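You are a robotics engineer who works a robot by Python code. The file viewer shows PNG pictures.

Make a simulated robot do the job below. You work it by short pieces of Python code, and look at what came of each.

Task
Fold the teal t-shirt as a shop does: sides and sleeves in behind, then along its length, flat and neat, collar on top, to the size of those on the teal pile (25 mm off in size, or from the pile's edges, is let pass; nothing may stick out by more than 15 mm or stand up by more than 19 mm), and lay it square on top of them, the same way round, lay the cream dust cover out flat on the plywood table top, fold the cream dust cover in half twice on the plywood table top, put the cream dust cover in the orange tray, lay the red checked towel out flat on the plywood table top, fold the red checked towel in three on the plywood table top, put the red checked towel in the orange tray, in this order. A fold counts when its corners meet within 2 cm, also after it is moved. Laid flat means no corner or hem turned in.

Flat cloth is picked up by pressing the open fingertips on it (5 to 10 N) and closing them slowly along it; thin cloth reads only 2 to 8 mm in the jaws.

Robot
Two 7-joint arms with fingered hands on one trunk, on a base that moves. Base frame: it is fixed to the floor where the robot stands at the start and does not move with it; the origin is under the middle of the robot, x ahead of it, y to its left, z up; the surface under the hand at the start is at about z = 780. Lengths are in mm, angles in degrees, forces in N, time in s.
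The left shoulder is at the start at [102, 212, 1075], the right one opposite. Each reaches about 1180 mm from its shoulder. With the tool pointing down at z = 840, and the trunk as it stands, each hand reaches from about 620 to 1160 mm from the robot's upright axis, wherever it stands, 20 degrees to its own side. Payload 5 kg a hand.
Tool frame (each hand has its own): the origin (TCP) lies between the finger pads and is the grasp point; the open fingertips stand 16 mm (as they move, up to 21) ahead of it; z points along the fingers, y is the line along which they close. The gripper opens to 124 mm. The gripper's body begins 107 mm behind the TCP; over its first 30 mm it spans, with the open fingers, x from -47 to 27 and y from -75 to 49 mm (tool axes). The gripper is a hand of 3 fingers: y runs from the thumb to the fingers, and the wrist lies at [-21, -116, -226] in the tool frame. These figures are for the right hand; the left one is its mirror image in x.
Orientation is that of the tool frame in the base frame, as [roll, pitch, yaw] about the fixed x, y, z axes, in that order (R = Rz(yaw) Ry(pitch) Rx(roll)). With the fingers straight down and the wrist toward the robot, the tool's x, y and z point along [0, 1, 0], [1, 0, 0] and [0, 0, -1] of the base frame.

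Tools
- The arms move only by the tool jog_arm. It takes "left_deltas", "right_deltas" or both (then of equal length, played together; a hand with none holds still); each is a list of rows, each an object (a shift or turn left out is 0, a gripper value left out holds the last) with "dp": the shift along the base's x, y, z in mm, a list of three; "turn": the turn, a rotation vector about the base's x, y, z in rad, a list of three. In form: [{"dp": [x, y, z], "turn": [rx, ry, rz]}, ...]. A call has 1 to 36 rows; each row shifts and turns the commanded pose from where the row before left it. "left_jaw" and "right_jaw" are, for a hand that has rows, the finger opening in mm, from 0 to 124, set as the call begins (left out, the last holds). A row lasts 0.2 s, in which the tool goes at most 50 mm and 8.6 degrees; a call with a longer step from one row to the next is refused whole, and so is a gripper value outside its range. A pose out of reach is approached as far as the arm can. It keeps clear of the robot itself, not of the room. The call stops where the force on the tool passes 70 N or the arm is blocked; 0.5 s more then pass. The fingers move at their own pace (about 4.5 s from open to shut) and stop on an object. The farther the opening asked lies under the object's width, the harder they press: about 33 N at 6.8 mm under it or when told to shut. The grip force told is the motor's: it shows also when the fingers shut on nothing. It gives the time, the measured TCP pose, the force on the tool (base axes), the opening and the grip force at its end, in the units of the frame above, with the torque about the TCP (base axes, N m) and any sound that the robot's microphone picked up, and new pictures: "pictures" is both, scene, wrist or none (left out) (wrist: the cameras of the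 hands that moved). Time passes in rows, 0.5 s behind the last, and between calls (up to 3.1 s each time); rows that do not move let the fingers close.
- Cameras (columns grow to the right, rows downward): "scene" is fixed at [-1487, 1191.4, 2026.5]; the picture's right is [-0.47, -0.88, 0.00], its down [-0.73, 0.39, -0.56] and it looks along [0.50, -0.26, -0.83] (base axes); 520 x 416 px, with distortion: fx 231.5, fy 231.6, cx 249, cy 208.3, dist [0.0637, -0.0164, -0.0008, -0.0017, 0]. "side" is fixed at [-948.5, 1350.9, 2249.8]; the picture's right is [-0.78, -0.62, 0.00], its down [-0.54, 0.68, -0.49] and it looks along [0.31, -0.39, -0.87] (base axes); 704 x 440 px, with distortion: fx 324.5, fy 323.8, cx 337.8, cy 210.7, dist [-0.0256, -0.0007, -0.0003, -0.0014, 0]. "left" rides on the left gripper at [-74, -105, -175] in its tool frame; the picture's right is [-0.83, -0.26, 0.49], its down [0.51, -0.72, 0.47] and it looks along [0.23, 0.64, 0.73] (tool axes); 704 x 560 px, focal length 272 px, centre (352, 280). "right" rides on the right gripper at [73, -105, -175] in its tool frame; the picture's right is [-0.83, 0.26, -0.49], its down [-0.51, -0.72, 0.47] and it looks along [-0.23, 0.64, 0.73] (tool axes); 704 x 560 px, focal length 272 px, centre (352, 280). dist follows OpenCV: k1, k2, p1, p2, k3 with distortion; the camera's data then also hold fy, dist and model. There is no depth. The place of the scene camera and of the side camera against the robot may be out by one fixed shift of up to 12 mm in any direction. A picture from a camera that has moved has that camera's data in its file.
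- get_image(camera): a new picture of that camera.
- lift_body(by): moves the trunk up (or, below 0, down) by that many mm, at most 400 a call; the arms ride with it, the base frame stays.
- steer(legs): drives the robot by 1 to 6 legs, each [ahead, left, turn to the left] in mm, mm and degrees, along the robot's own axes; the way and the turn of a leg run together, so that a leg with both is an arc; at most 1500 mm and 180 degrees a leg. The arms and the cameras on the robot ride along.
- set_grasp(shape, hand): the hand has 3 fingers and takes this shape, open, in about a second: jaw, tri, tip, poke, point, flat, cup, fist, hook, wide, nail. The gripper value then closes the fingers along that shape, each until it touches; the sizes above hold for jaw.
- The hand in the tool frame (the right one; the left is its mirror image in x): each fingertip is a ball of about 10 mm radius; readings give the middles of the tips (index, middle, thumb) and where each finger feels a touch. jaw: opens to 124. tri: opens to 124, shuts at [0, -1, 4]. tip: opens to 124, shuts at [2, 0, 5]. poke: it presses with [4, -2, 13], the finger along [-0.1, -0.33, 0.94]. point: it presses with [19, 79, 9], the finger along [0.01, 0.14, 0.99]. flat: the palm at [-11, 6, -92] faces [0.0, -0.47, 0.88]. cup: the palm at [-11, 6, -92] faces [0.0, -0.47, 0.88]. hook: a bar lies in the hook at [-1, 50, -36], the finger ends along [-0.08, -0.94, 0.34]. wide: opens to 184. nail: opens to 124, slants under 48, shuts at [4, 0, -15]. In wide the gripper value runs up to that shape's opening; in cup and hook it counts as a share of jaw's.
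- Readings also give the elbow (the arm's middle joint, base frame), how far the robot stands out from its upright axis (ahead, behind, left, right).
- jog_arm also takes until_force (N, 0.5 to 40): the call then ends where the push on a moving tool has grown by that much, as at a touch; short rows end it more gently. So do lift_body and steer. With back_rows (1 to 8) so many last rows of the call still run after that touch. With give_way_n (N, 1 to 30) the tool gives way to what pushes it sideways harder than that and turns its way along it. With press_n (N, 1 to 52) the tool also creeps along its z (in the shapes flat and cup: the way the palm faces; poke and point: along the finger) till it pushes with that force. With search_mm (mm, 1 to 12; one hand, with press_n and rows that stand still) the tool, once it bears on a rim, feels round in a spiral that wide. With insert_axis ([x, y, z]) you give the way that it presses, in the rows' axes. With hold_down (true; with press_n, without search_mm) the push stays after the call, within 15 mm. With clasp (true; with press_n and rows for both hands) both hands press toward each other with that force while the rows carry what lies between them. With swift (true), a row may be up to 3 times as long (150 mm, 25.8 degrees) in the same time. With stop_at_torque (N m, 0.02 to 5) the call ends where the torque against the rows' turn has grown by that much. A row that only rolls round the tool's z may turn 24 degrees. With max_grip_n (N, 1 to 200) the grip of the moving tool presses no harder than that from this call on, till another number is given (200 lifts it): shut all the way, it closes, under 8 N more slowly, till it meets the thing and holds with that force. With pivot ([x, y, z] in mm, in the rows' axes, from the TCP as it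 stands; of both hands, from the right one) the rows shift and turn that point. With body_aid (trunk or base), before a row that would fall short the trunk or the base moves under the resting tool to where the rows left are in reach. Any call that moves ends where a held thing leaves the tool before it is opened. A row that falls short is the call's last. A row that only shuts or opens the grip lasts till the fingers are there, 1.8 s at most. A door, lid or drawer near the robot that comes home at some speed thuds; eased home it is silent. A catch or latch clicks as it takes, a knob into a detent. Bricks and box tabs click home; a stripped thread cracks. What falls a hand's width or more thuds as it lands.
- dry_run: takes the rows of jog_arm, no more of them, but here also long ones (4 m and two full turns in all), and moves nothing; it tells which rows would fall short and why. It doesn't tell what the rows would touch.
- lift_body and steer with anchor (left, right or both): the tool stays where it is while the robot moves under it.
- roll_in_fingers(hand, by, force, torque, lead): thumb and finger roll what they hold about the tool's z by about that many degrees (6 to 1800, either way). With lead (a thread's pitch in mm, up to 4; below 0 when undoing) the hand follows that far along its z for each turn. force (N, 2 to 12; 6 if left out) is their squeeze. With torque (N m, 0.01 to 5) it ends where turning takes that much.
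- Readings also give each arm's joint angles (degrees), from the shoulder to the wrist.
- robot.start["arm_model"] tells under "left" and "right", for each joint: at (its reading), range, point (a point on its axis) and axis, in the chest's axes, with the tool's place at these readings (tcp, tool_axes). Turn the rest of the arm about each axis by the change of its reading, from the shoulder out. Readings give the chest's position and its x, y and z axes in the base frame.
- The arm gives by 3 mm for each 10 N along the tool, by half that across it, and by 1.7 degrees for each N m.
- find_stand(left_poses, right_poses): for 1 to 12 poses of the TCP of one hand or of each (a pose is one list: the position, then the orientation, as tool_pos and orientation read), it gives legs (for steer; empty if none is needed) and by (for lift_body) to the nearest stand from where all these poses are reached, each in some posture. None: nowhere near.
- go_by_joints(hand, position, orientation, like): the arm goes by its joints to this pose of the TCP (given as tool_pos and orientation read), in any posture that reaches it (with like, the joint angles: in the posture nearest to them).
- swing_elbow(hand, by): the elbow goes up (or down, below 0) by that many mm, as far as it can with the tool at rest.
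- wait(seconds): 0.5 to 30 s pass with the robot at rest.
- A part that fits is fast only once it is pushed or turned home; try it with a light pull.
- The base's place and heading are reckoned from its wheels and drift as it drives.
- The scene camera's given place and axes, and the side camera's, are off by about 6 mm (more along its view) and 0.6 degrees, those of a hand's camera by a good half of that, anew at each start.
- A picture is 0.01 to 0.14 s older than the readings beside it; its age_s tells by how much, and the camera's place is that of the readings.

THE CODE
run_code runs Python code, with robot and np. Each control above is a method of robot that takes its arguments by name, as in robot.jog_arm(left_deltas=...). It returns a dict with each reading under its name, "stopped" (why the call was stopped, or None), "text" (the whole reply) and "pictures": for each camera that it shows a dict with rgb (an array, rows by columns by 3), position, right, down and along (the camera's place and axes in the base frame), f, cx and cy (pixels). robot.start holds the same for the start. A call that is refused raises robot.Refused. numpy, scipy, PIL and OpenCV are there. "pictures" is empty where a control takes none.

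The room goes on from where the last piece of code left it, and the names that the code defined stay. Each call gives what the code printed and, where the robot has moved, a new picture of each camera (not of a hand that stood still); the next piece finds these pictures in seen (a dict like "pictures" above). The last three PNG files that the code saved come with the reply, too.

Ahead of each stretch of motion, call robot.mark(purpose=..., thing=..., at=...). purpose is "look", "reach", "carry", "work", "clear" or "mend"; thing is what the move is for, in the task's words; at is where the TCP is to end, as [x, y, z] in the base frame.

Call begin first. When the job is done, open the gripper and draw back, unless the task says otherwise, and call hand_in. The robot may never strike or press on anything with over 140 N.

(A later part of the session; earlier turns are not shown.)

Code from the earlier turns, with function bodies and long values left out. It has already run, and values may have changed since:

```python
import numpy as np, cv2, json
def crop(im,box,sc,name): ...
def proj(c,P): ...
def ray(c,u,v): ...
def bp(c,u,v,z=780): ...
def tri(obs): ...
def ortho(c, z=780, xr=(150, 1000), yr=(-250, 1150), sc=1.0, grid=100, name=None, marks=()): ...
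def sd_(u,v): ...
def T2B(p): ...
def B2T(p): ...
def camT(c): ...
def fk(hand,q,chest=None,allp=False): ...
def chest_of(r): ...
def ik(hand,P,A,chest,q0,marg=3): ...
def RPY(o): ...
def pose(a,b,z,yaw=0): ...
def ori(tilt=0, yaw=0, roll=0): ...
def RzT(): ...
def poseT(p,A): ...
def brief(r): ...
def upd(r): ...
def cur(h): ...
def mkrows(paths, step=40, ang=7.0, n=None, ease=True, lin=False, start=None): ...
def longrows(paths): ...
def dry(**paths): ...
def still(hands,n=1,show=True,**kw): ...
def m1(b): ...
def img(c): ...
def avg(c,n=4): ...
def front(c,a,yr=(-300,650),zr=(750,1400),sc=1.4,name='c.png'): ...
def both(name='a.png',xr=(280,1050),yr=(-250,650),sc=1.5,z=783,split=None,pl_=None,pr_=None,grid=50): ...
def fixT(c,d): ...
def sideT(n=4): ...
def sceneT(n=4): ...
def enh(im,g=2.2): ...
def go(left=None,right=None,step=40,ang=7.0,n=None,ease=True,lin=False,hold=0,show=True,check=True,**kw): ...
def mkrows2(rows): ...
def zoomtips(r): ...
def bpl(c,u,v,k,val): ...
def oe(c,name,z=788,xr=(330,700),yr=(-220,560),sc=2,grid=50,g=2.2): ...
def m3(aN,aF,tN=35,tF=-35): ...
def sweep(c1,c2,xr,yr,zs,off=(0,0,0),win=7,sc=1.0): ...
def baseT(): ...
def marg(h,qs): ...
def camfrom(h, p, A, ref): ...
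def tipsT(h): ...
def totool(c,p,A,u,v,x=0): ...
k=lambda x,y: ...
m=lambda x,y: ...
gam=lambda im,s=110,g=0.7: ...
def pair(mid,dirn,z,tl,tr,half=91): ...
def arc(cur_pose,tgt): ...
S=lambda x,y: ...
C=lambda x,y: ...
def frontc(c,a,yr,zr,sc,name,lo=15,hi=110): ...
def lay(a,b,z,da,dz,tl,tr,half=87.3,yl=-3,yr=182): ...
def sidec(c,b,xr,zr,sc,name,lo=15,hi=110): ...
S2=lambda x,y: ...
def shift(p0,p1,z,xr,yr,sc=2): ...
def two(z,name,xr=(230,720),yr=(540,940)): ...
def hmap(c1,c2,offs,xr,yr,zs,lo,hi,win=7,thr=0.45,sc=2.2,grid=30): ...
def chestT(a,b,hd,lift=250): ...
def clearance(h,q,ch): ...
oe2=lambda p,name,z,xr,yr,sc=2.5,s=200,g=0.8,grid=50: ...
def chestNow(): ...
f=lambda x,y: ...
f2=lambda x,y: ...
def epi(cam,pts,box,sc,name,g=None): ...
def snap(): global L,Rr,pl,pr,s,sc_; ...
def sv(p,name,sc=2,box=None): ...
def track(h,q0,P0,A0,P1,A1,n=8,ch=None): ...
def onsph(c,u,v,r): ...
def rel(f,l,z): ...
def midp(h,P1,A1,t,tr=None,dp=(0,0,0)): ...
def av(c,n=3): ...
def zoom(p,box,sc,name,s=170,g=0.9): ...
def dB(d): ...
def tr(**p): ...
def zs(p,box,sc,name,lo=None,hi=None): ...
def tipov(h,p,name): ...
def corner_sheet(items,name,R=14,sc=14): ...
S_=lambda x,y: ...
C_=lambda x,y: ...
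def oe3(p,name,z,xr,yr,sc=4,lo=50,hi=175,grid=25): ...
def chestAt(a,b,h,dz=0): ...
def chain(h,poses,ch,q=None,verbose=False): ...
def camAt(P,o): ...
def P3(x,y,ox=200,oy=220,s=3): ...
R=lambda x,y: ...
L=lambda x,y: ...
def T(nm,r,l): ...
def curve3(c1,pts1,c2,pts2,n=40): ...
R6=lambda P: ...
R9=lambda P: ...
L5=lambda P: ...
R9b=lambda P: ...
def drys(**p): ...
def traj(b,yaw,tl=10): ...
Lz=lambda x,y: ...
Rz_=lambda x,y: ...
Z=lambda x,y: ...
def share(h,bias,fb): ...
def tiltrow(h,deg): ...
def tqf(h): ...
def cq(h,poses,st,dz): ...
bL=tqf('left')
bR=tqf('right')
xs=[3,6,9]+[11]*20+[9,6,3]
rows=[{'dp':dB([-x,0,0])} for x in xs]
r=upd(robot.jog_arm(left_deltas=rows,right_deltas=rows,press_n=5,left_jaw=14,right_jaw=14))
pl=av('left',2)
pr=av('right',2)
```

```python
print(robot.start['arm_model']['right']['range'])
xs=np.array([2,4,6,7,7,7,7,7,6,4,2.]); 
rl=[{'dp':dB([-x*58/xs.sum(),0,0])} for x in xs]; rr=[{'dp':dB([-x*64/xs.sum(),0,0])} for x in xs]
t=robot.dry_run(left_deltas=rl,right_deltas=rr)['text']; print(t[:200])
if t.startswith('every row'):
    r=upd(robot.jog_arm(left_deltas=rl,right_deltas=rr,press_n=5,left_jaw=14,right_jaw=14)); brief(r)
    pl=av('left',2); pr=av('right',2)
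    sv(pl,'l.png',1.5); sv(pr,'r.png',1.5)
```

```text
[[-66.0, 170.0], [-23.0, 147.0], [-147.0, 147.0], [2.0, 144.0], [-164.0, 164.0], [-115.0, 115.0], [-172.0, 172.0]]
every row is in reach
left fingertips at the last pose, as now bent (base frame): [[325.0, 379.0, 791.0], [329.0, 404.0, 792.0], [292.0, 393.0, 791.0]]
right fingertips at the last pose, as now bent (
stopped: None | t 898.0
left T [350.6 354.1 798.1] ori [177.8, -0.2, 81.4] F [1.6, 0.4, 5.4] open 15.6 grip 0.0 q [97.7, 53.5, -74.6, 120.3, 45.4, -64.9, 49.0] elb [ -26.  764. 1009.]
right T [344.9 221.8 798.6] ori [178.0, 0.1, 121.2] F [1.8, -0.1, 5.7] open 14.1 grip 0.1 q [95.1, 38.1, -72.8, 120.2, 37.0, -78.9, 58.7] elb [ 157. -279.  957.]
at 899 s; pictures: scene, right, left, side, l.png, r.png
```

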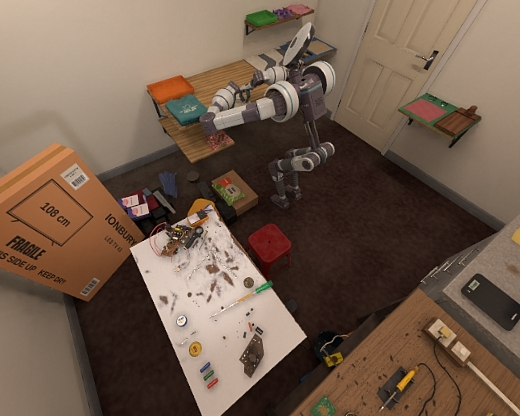

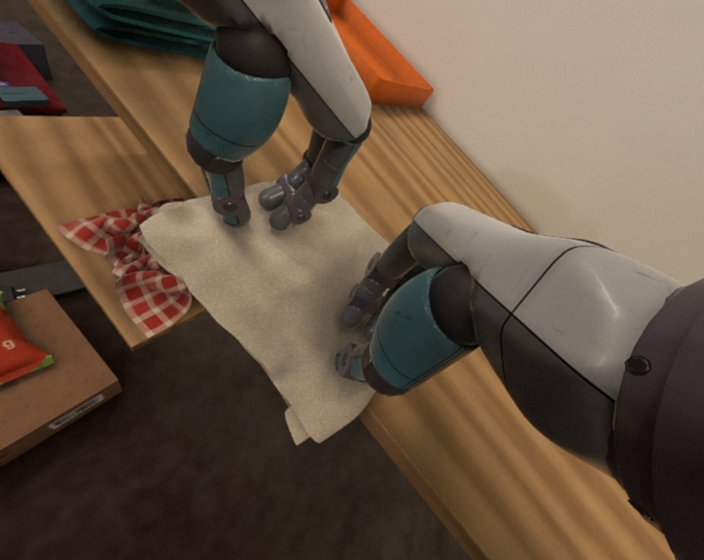

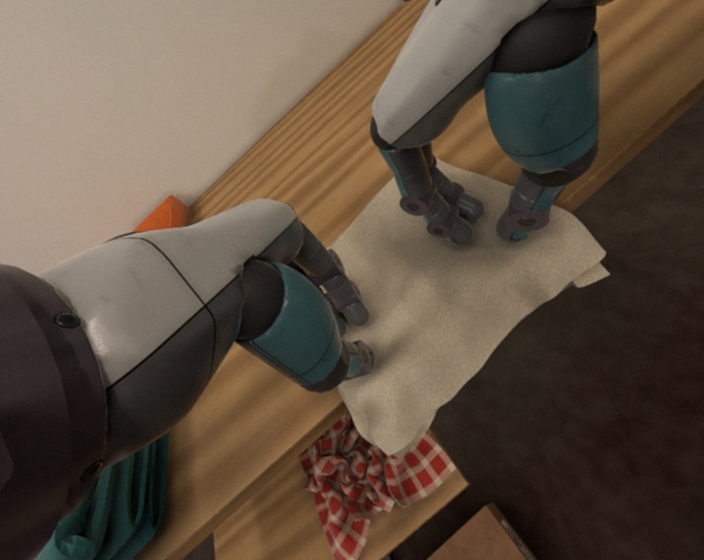

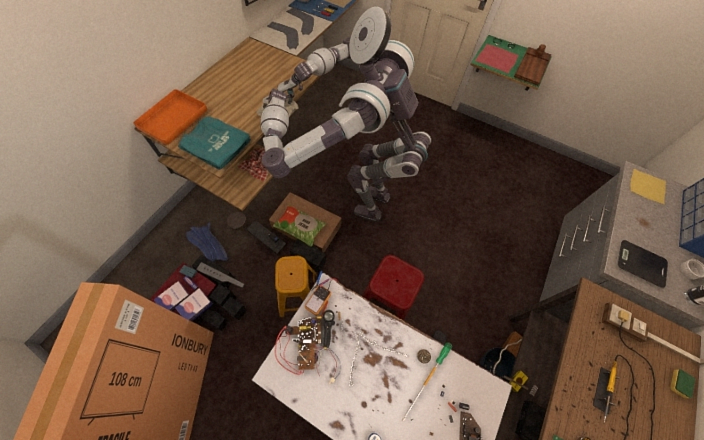

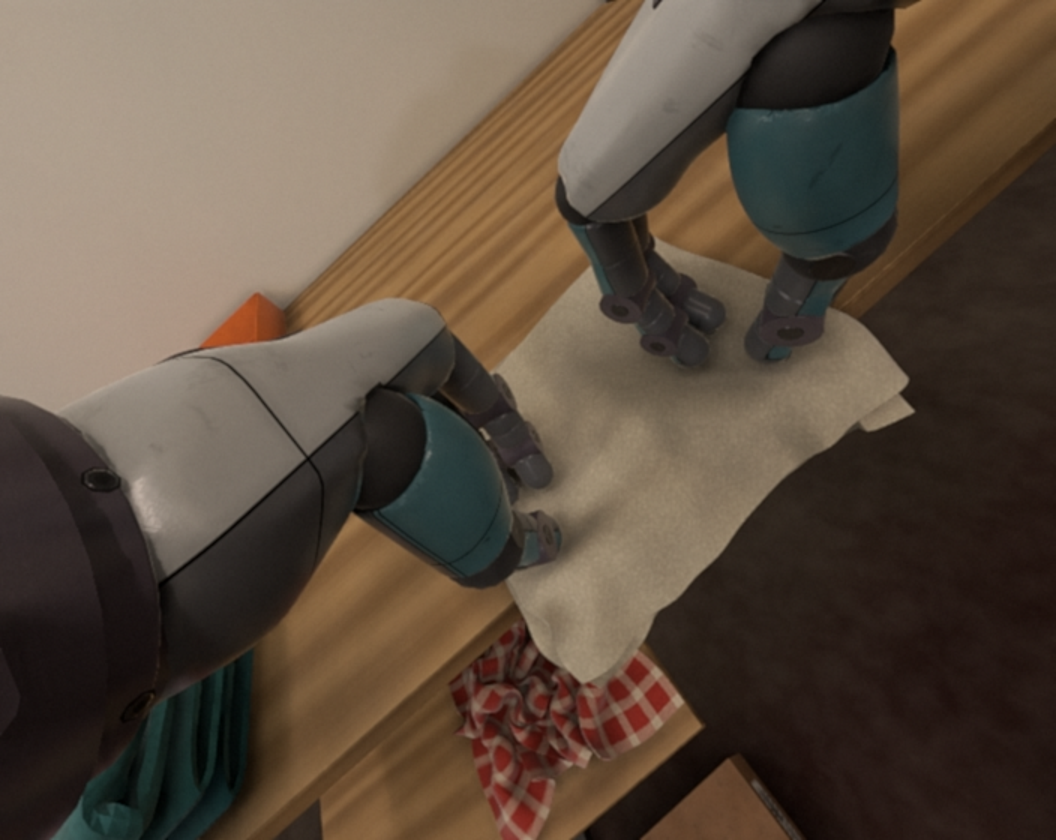

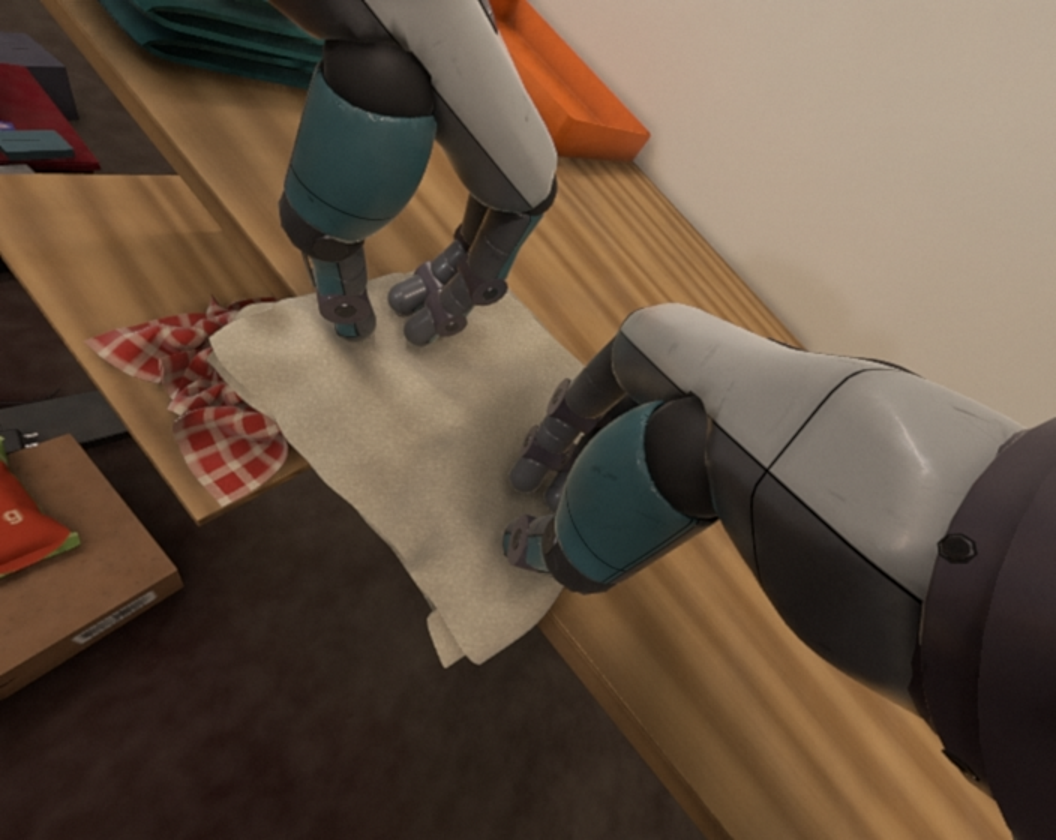

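```python
L=camT(pl); Rr=camT(pr)
for n,a,b in (('hinge top',(908,382),(481,664)),('hinge inner',(915,411),(447,667)),('hem top',(588,684),(211,339))):
    print(n,tri([(L,a[0]/1.5-2,a[1]/1.5),(Rr,b[0]/1.5,b[1]/1.5)]))
for t in (70,80,90):
    WL=[(np.array([335,356,835.]),ori(10,-15)),(np.array([270,358,825.]),ori(45,-13)),(np.array([240,358,785.]),ori(t,-12)),(np.array([305,358,778.]),ori(t,-12))]
    WR=[(np.array([330,220,835.]),ori(10,25)),(np.array([270,214,825.]),ori(45,18)),(np.array([240,212,785.]),ori(t,14)),(np.array([305,212,778.]),ori(t,14))]
    print(t,cq('left',WL,baseT(),60)); print(cq('right',WR,baseT(),60)); print(drys(left=WL,right=WR))
```

```text
hinge top (array([289.92053338, 178.94158871, 753.6082263 ]), [array([-0.3, -0.3]), array([-0.3,  0.2])])
hinge inner (array([277.78918105, 190.82649781, 753.87132423]), [array([0.9, 0.8]), array([ 0.9, -0.7])])
hem top (array([274.27732698, 375.78839986, 783.97190736]), [array([-1.3, -3.2]), array([-3.1,  0.6])])
70 [([91, 57, -74, 125, 32, -58, 55], 0.0), ([59, 64, -65, 133, -39, -46, 93], 0.0), ([47, 58, -68, 120, -92, -58, 127], 0.0), ([52, 54, -67, 114, -90, -54, 129], 0.0)]
[([90, 41, -75, 125, 24, -74, 63], 0.0), ([71, 43, -82, 133, -38, -74, 84], 0.0), ([62, 39, -90, 119, -80, -80, 102], 0.0), ([66, 38, -87, 113, -76, -77, 106], 0.0)]
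every row is in reach
80 [([91, 57, -74, 125, 32, -58, 55], 0.0), ([59, 64, -65, 133, -39, -46, 93], 0.0), ([48, 55, -70, 114, -104, -66, 135], 0.0), ([52, 51, -69, 107, -102, -62, 137], 0.0)]
[([90, 41, -75, 125, 24, -74, 63], 0.0), ([71, 43, -82, 133, -38, -74, 84], 0.0), ([62, 37, -91, 113, -91, -84, 108], 0.0), ([65, 36, -89, 107, -88, -81, 113], 0.0)]
every row is in reach
90 [([91, 57, -74, 125, 32, -58, 55], 0.0), ([59, 64, -65, 133, -39, -46, 93], 0.0), ([49, 51, -71, 107, -113, -74, 140], 0.0), ([53, 47, -70, 100, -111, -71, 144], 0.0)]
[([90, 41, -75, 125, 24, -74, 63], 0.0), ([71, 43, -82, 133, -38, -74, 84], 0.0), ([63, 35, -93, 106, -100, -89, 113], 0.0), ([66, 34, -91, 100, -97, -87, 119], 0.0)]
every row is in reach
at 899 s; pictures: scene, side
```

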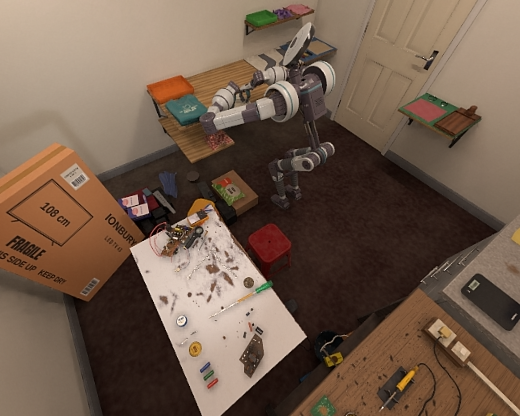

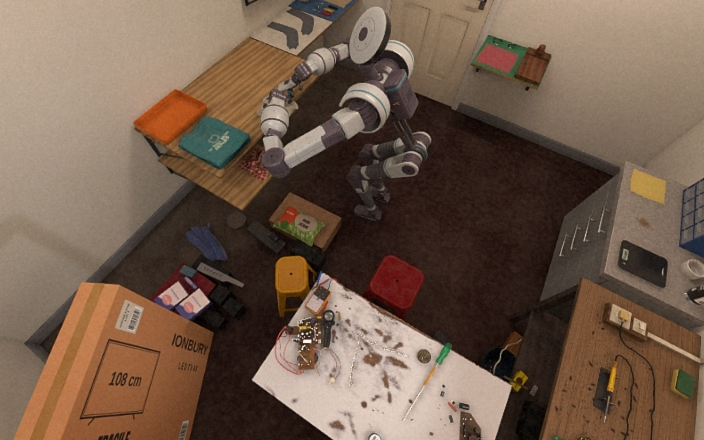

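```python
robot.mark(purpose='reach',thing='cream dust cover',at=list(map(float,T2B(np.array([300,212,775.])))))
WL=[(np.array([345,355,830.]),ori(4,-15)),(np.array([265,358,830.]),ori(45,-13)),(np.array([228,358,775.]),ori(85,-12))]
WR=[(np.array([340,221,830.]),ori(4,25)),(np.array([265,214,830.]),ori(45,18)),(np.array([228,212,775.]),ori(85,14))]
go(left=[(cur('left')[0]+[-2,0,14],cur('left')[1])],right=[(cur('right')[0]+[-2,0,14],cur('right')[1])],n=2,ease=False,show=False,left_jaw=14,right_jaw=14)
go(left=WL,right=WR,step=30,left_jaw=90,right_jaw=90)
pl=av('left',2); pr=av('right',2)
sv(pl,'l.png',1.5); sv(pr,'r.png',1.5)
```

```text
stopped: None | t 903.4
left T [227.7 357.7 775.7] ori [94.9, 0.1, 84.3] F [0.5, 0.8, 0.1] open 89.7 grip 0.0 q [47.1, 56.7, -68.4, 118.1, -105.8, -67.9, 133.5] elb [-231.  758.  858.]
right T [227.6 212.  774.5] ori [94.9, 0.0, 110.5] F [3.9, 2.6, -3.2] open 90.9 grip 0.0 q [64.7, 38.0, -93.1, 116.6, -94.0, -86.4, 105.6] elb [   8. -294.  795.]
at 903 s; pictures: scene, right, left, side, l.png, r.png
```

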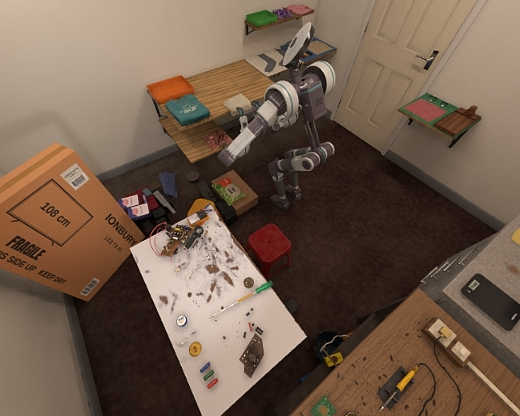

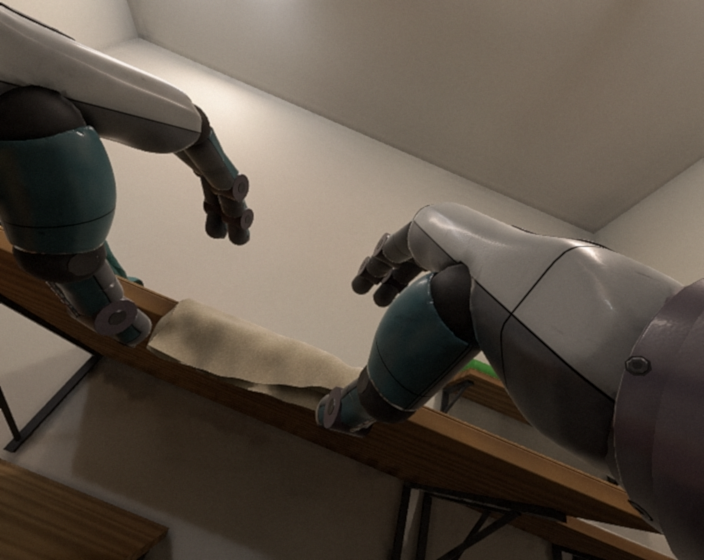

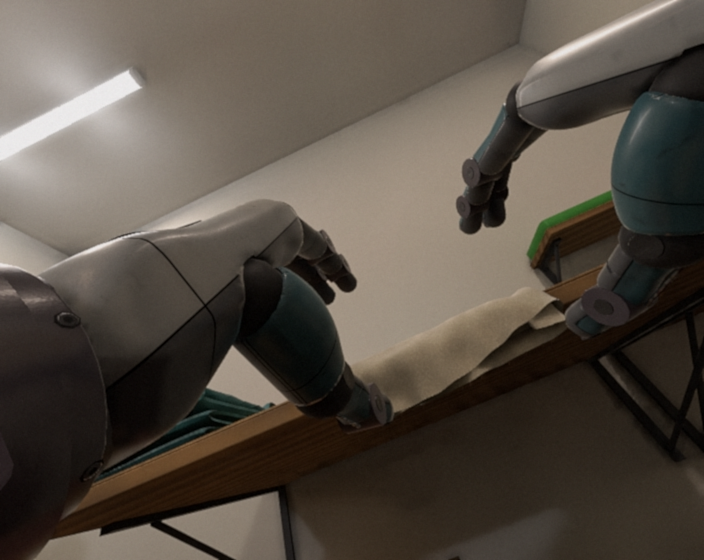

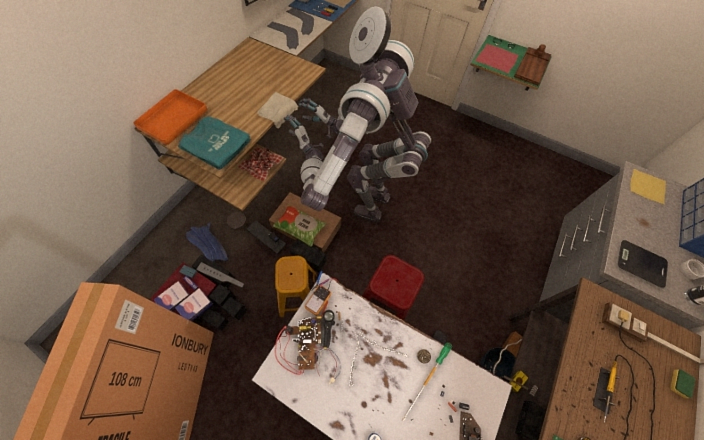

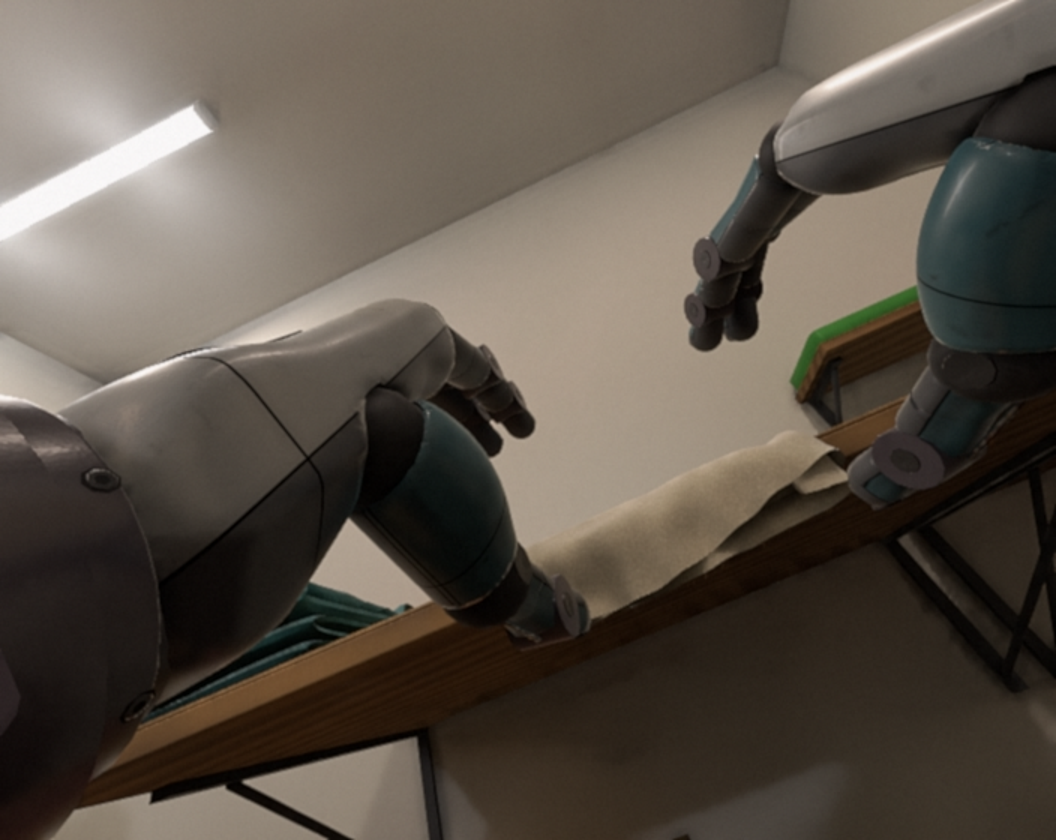

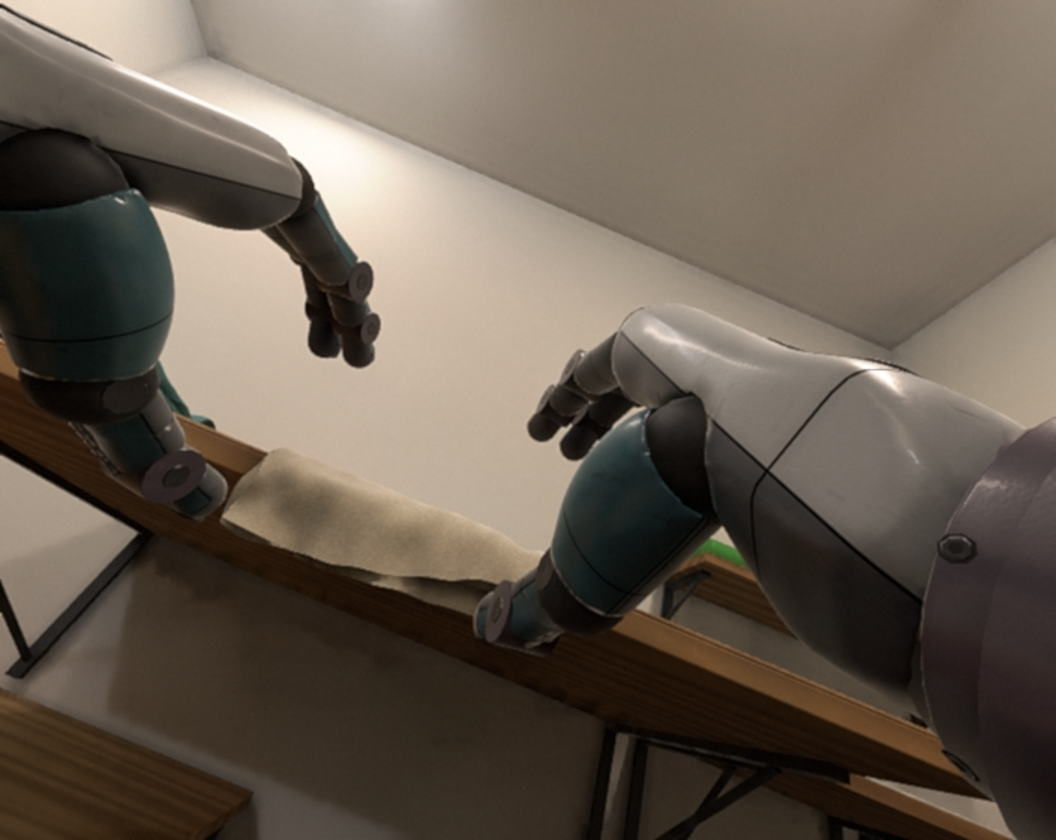

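```python
r=upd(robot.wait(seconds=0.5)); brief(r)
pl=av('left',4); pr=av('right',4); L=camT(pl); Rr=camT(pr)
zs(pl,(340,270,600,440),5,'l.png',20,160); zs(pr,(120,270,380,440),5,'r.png',20,160)
print(tipsT('left'),tipsT('right'))
```

```text
stopped: None | t 903.9
left T [228.2 358.2 774.9] ori [95.0, 0.1, 84.4] F [0.8, 0.5, 0.1] open 89.7 grip 0.0 q [47.1, 56.7, -68.4, 117.9, -105.8, -67.9, 133.6] elb [-231.  758.  858.]
right T [227.7 212.  774.6] ori [94.9, 0.0, 110.4] F [3.8, 2.6, -3.2] open 90.9 grip 0.0 q [64.7, 38.0, -93.1, 116.6, -93.9, -86.4, 105.6] elb [   8. -294.  795.]
[[235.6 348.1 828.3]
 [240.7 372.5 828.7]
 [228.  359.1 718.6]] [[234.4 222.8 827.9]
 [240.9 198.8 829.5]
 [226.6 211.4 717.8]]
at 904 s; pictures: scene, side, l.png, r.png
```

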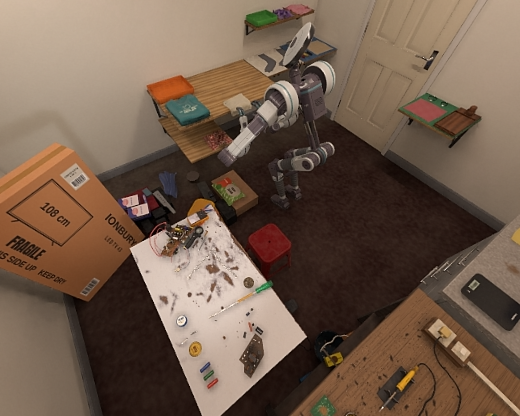

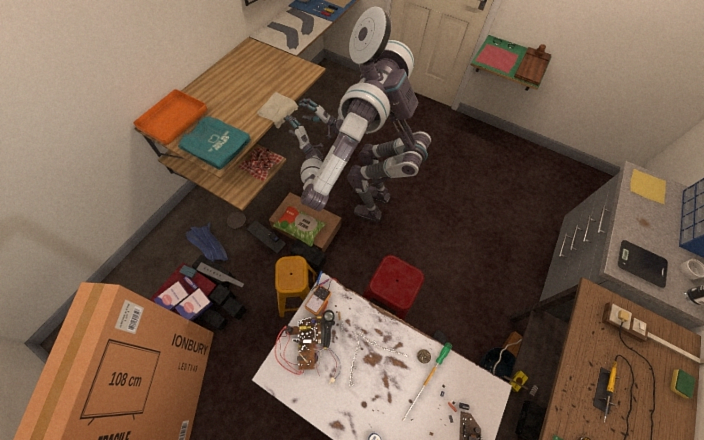

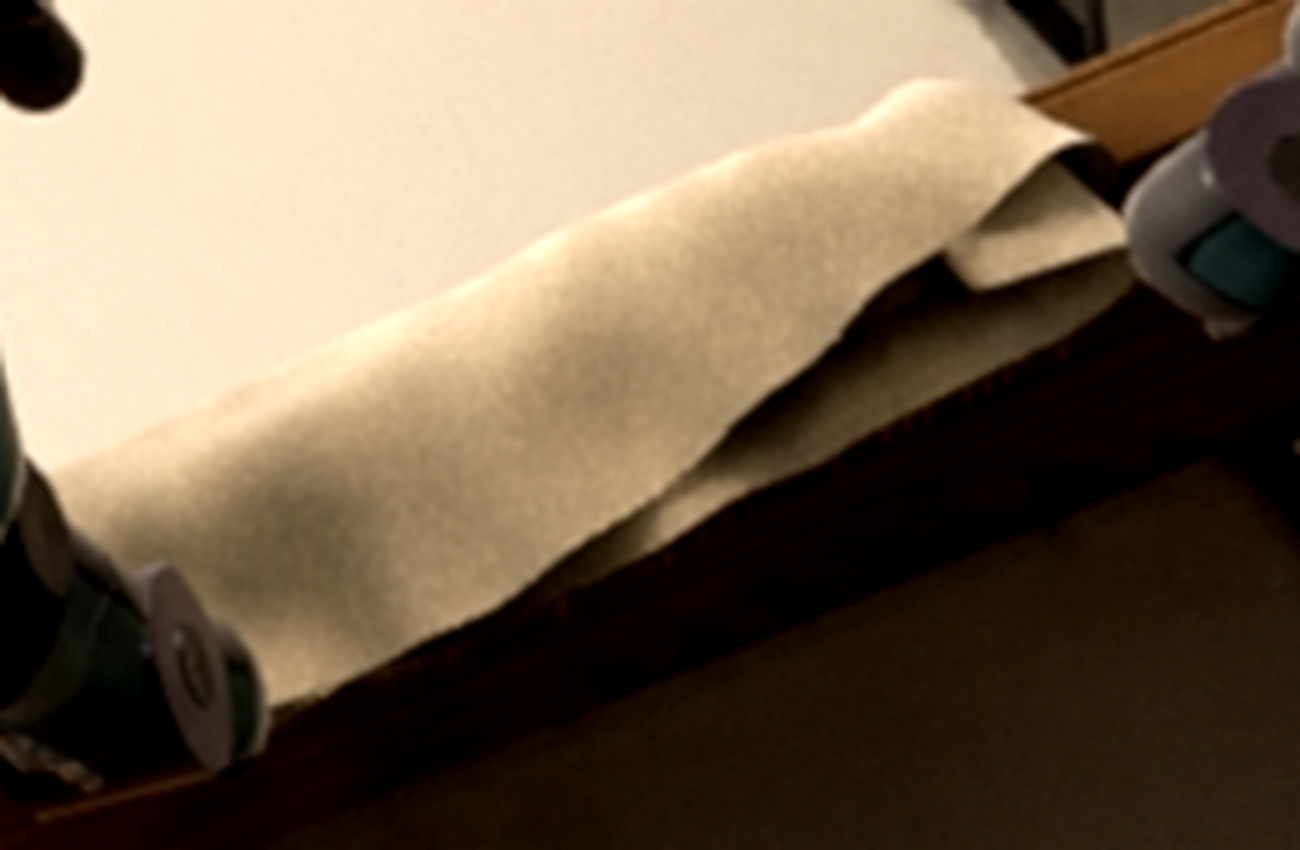

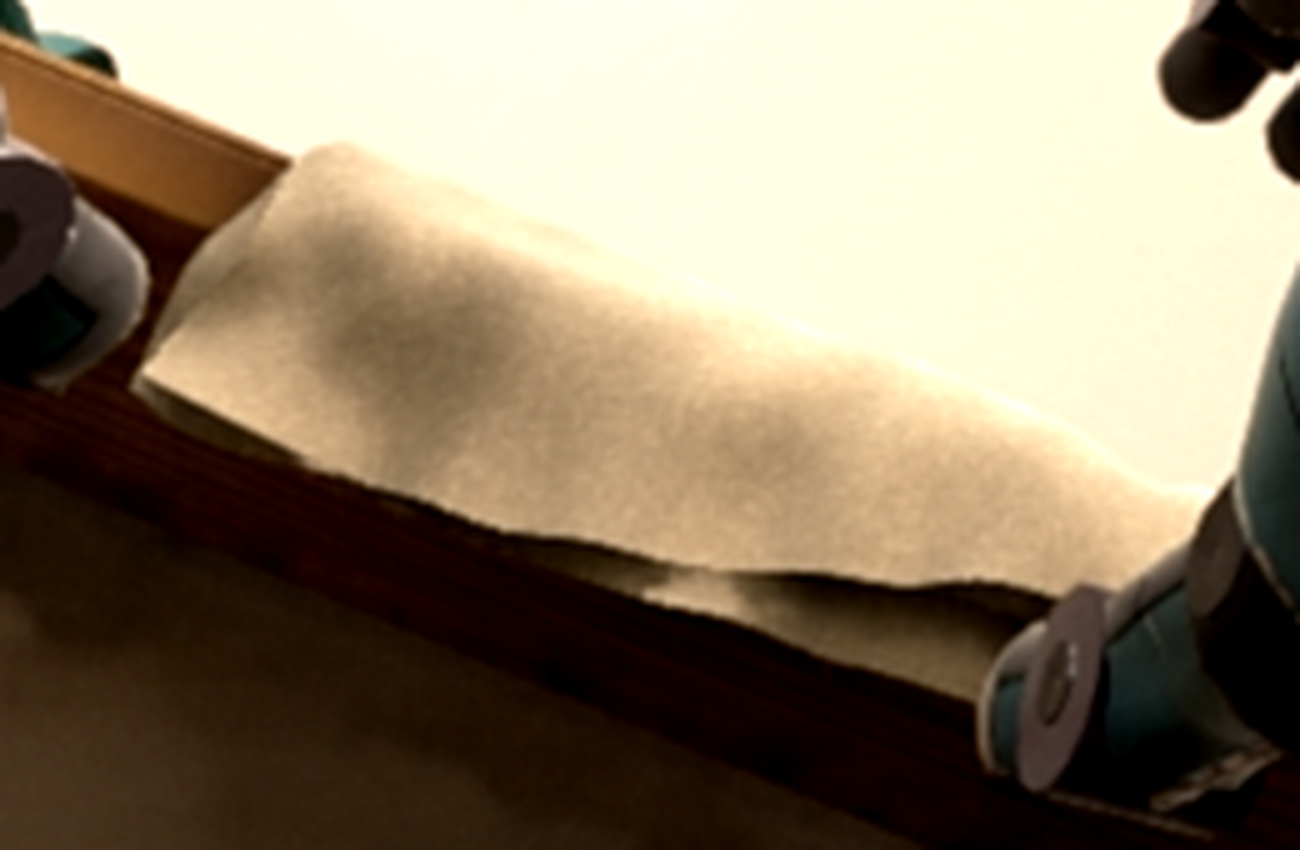

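```python
print(tqf('right'),tqf('left'))
fl=lambda x,y:(340+x/5-2,270+y/5); fr=lambda x,y:(120+x/5,270+y/5)
print(tri([(L,*fl(645,557)),(Rr,*fr(645,597))]))
print(tri([(L,*fl(845,330)),(Rr,*fr(930,588))]))
low_l=[fl(*p) for p in [(330,695),(450,632),(560,592),(645,557),(750,495),(850,448),(950,395),(1050,345),(1130,290)]]
low_r=[fr(*p) for p in [(135,388),(185,435),(300,468),(400,510),(500,552),(645,597),(750,628),(830,660),(970,700)]]
print(curve3(L,low_l,Rr,low_r))
top_l=[fl(*p) for p in [(280,705),(330,690),(450,628),(550,565),(660,495),(730,435),(845,330),(870,300),(940,255)]]
top_r=[fr(*p) for p in [(140,372),(300,455),(400,492),(500,532),(570,538),(680,568),(800,572),(930,588),(985,582),(1055,598)]]
print(curve3(L,top_l,Rr,top_r))
# table edge lower line
print('table edge top/bottom z at a=324.5')
for (x,y) in [(1030,98),(1120,165)]:
    o,d=np.array(L['position']) if 'position' in L else None,None
print(L.keys())
```

```text
(array([ 0.41, -0.74, -0.07]), array([ 3.8,  2.6, -3.2])) (array([ 0.05, -0.04, -0.15]), array([0.8, 0.5, 0.1]))
(array([328.65624508, 280.33681243, 727.72105666]), [array([0.7, 1.2]), array([ 0.5, -1.2])])
(array([309.23721662, 230.22637593, 746.16157541]), [array([1.6, 2.3]), array([ 0.9, -2.6])])
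[([2316.0, 502.0, 1011.0], np.float64(0.0)), ([28535.0, -4.0, 4949.0], np.float64(0.4)), ([919.0, 246.0, 816.0], np.float64(0.0)), ([580.0, 243.0, 766.0], np.float64(0.2)), ([606.0, 194.0, 775.0], np.float64(0.9)), ([421.0, 209.0, 747.0], np.float64(2.5)), ([324.0, 216.0, 732.0], np.float64(5.5)), ([267.0, 221.0, 724.0], np.float64(7.9)), ([232.0, 223.0, 719.0], np.float64(13.4))]
[([775.0, 407.0, 796.0], np.float64(0.0)), ([262.0, 341.0, 719.0], np.float64(0.0)), ([413.0, 319.0, 743.0], np.float64(0.1)), ([429.0, 288.0, 751.0], np.float64(0.3)), ([359.0, 267.0, 744.0], np.float64(0.3)), ([355.0, 248.0, 749.0], np.float64(0.1)), ([346.0, 218.0, 757.0], np.float64(0.0)), ([370.0, 201.0, 766.0], np.float64(1.8)), ([309.0, 208.0, 752.0], np.float64(5.7))]
table edge top/bottom z at a=324.5
dict_keys(['position', 'right', 'down', 'along', 'f', 'cx', 'cy', 'age_s', 'rgb'])
at 904 s; pictures: none, as the robot has not moved
```

```python
def bpa(c,u,v,a):
    p0=bp(c,u,v,700.); p1=bp(c,u,v,800.); p0=np.array(p0,float); p1=np.array(p1,float)
    if len(p0)==2: p0=np.r_[p0,700.]; p1=np.r_[p1,800.]
    t=(a-p0[0])/(p1[0]-p0[0]); return (p0+t*(p1-p0)).round(1)
print('table',[bpa(L,*fl(*p),324.5) for p in [(1030,98),(1120,165)]],[bpa(Rr,*fr(*p),324.5) for p in [(290,160),(215,228)]])
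for a in (312,322):
    print(a,'low L',[bpa(L,*p,a)[1:].tolist() for p in low_l]); print(a,'low R',[bpa(Rr,*p,a)[1:].tolist() for p in low_r])
for a in (300,312):
    print(a,'top L',[bpa(L,*p,a)[1:].tolist() for p in top_l]); print(a,'top R',[bpa(Rr,*p,a)[1:].tolist() for p in top_r])
print(tri([(L,568/1.5-2,606/1.5),(Rr,172/1.5,476/1.5)]), tri([(L,902/1.5-2,461/1.5),(Rr,497/1.5,612/1.5)]))
WL=[(np.array([344,352,764.]),ori(88,-12)),(np.array([303,352,796.]),ori(88,-12))]
WR=[(np.array([344,214,764.]),ori(88,22)),(np.array([303,214,796.]),ori(88,22))]
print(cq('left',WL,baseT(),60)); print(cq('right',WR,baseT(),60))
```

```text
table [array([324.5, 166.2, 780.1]), array([324.5, 161.8, 760.8])] [array([324.5, 388.8, 777.3]), array([324.5, 391.8, 758.8])]
312 low L [[345.5, 725.2], [320.6, 727.3], [299.4, 726.4], [282.8, 726.5], [260.8, 729.3], [241.0, 730.2], [220.6, 732.0], [200.7, 733.3], [183.1, 736.7]]
312 low R [[377.4, 724.5], [364.7, 720.5], [344.2, 722.5], [324.7, 722.3], [305.1, 722.1], [278.0, 724.2], [258.1, 726.0], [242.2, 726.1], [215.2, 728.7]]
322 low L [[346.3, 726.6], [320.5, 728.8], [298.5, 727.9], [281.3, 727.9], [258.5, 730.9], [238.0, 731.8], [216.9, 733.6], [196.3, 735.0], [178.0, 738.5]]
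322 low R [[382.3, 725.9], [369.2, 721.7], [347.9, 723.8], [327.8, 723.6], [307.5, 723.4], [279.4, 725.6], [258.8, 727.5], [242.3, 727.6], [214.4, 730.3]]
300 top L [[353.5, 725.0], [344.2, 724.2], [320.4, 726.0], [299.8, 729.3], [276.9, 732.9], [260.9, 737.6], [233.3, 746.5], [226.5, 749.6], [211.3, 752.1]]
300 top R [[372.6, 725.4], [341.0, 722.8], [322.7, 723.3], [304.1, 723.4], [292.9, 726.7], [273.2, 728.9], [253.4, 735.8], [230.4, 741.7], [221.3, 746.4], [207.8, 748.5]]
312 top L [[354.8, 726.8], [345.1, 725.9], [320.3, 727.9], [298.7, 731.2], [274.8, 735.1], [258.0, 740.0], [229.3, 749.3], [222.1, 752.5], [206.3, 755.1]]
312 top R [[378.5, 727.2], [345.6, 724.5], [326.5, 725.0], [307.0, 725.1], [295.3, 728.6], [274.7, 730.9], [254.1, 738.1], [230.0, 744.3], [220.5, 749.1], [206.4, 751.3]]
(array([205.92234152, 351.1262513 , 717.85738318]), [array([0.1, 0.2]), array([ 0.1, -0.2])]) (array([204.0773216 , 215.14266405, 717.9806507 ]), [array([2.3, 2.6]), array([ 0.9, -2.9])])
[([55, 44, -69, 96, -110, -68, 145], 0.0), ([52, 49, -69, 104, -109, -68, 141], 0.0)]
[([71, 35, -93, 96, -96, -82, 129], 0.0), ([70, 38, -94, 104, -96, -82, 123], 0.0)]
at 904 s; pictures: none, as the robot has not moved
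```

```python
WL=[(np.array([270,354,762.]),ori(88,-12)),(np.array([343,352,762.]),ori(88,-12))]
WR=[(np.array([270,213,766.]),ori(88,22)),(np.array([343,214,766.]),ori(88,22))]
go(left=WL,right=WR,step=16,left_jaw=90,right_jaw=90)
print(tipsT('left'),tipsT('right'))
pl=av('left',2); pr=av('right',2)
sv(pl,'l.png',1.5); sv(pr,'r.png',1.5)
```

```text
stopped: None | t 906.4
left T [343.3 351.8 762.5] ori [92.0, -0.3, 84.4] F [0.3, 0.8, 0.5] open 89.7 grip 0.1 q [55.9, 47.6, -67.1, 103.8, -106.3, -64.1, 140.4] elb [-163.  715.  822.]
right T [343.9 213.7 766.2] ori [92.0, -0.1, 118.2] F [4.0, 3.3, -3.0] open 90.9 grip 0.1 q [72.7, 38.4, -91.0, 104.3, -92.7, -78.1, 123.9] elb [  53. -292.  829.]
[[347.9 341.8 816.3]
 [353.  366.3 816.8]
 [346.  352.4 706.3]] [[346.6 224.2 819.9]
 [356.2 201.2 821.5]
 [345.5 214.1 709.4]]
at 906 s; pictures: scene, right, left, side, l.png, r.png
```

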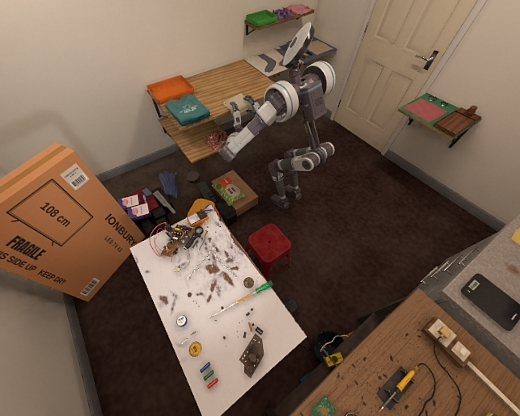

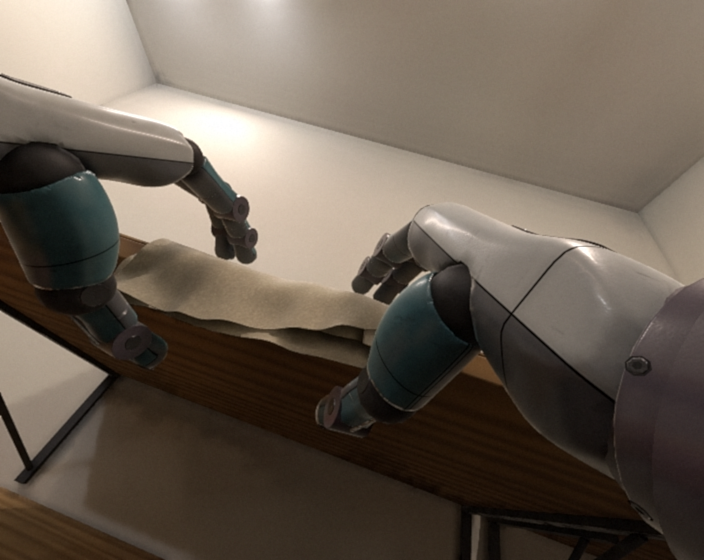

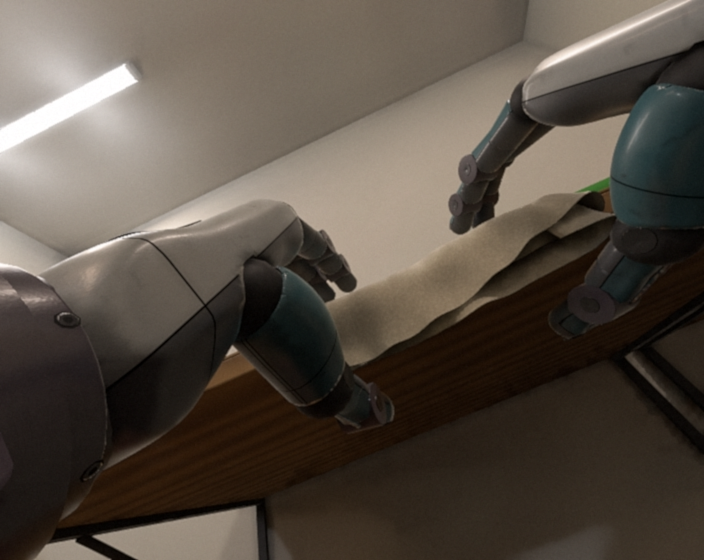

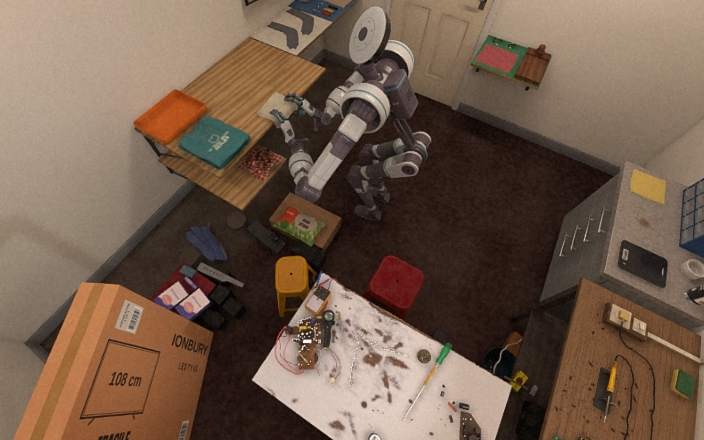

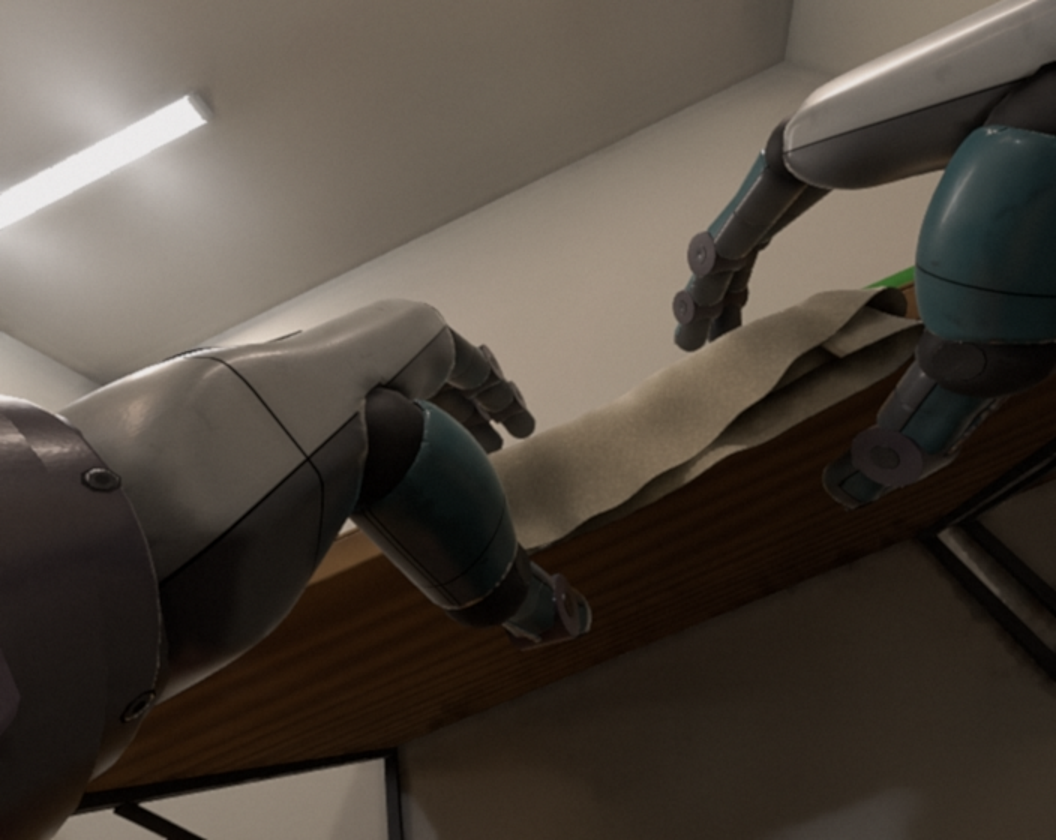

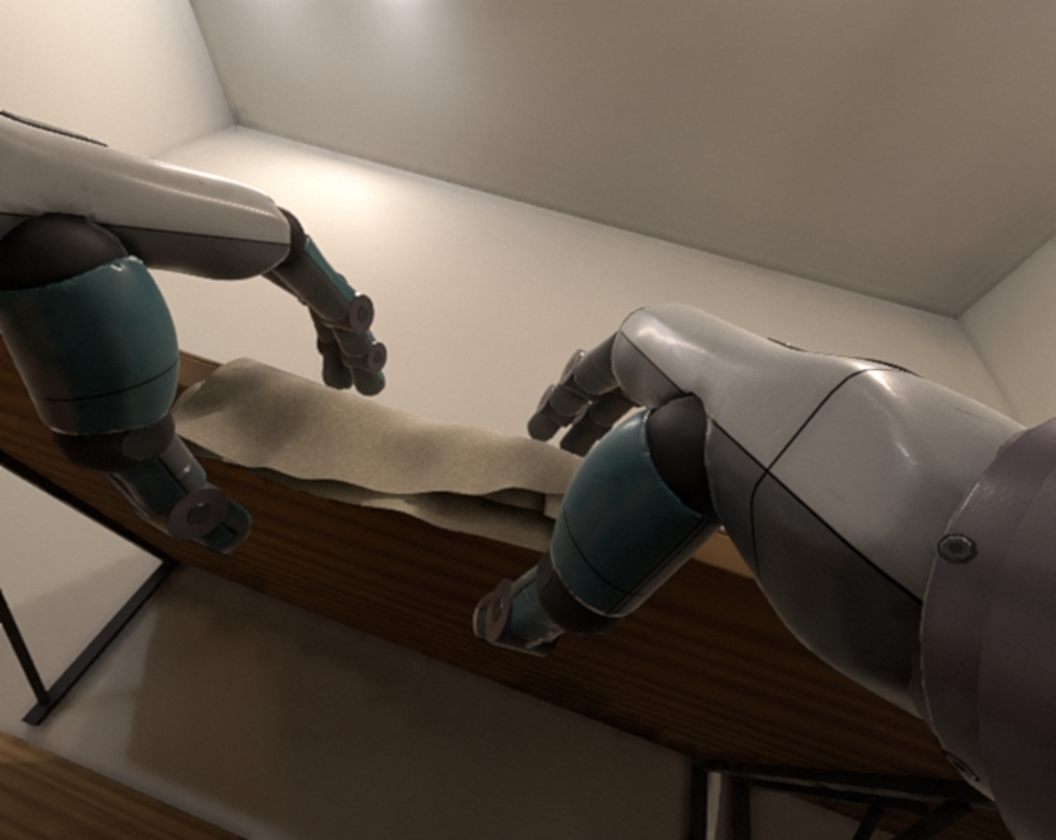

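```python
pl=av('left',4); pr=av('right',4); L=camT(pl); Rr=camT(pr)
zs(pl,(340,180,630,390),4.5,'l.png',10,150); zs(pr,(100,220,390,390),4.5,'r.png',10,150)
```

```text
at 906 s; pictures: l.png, r.png
```

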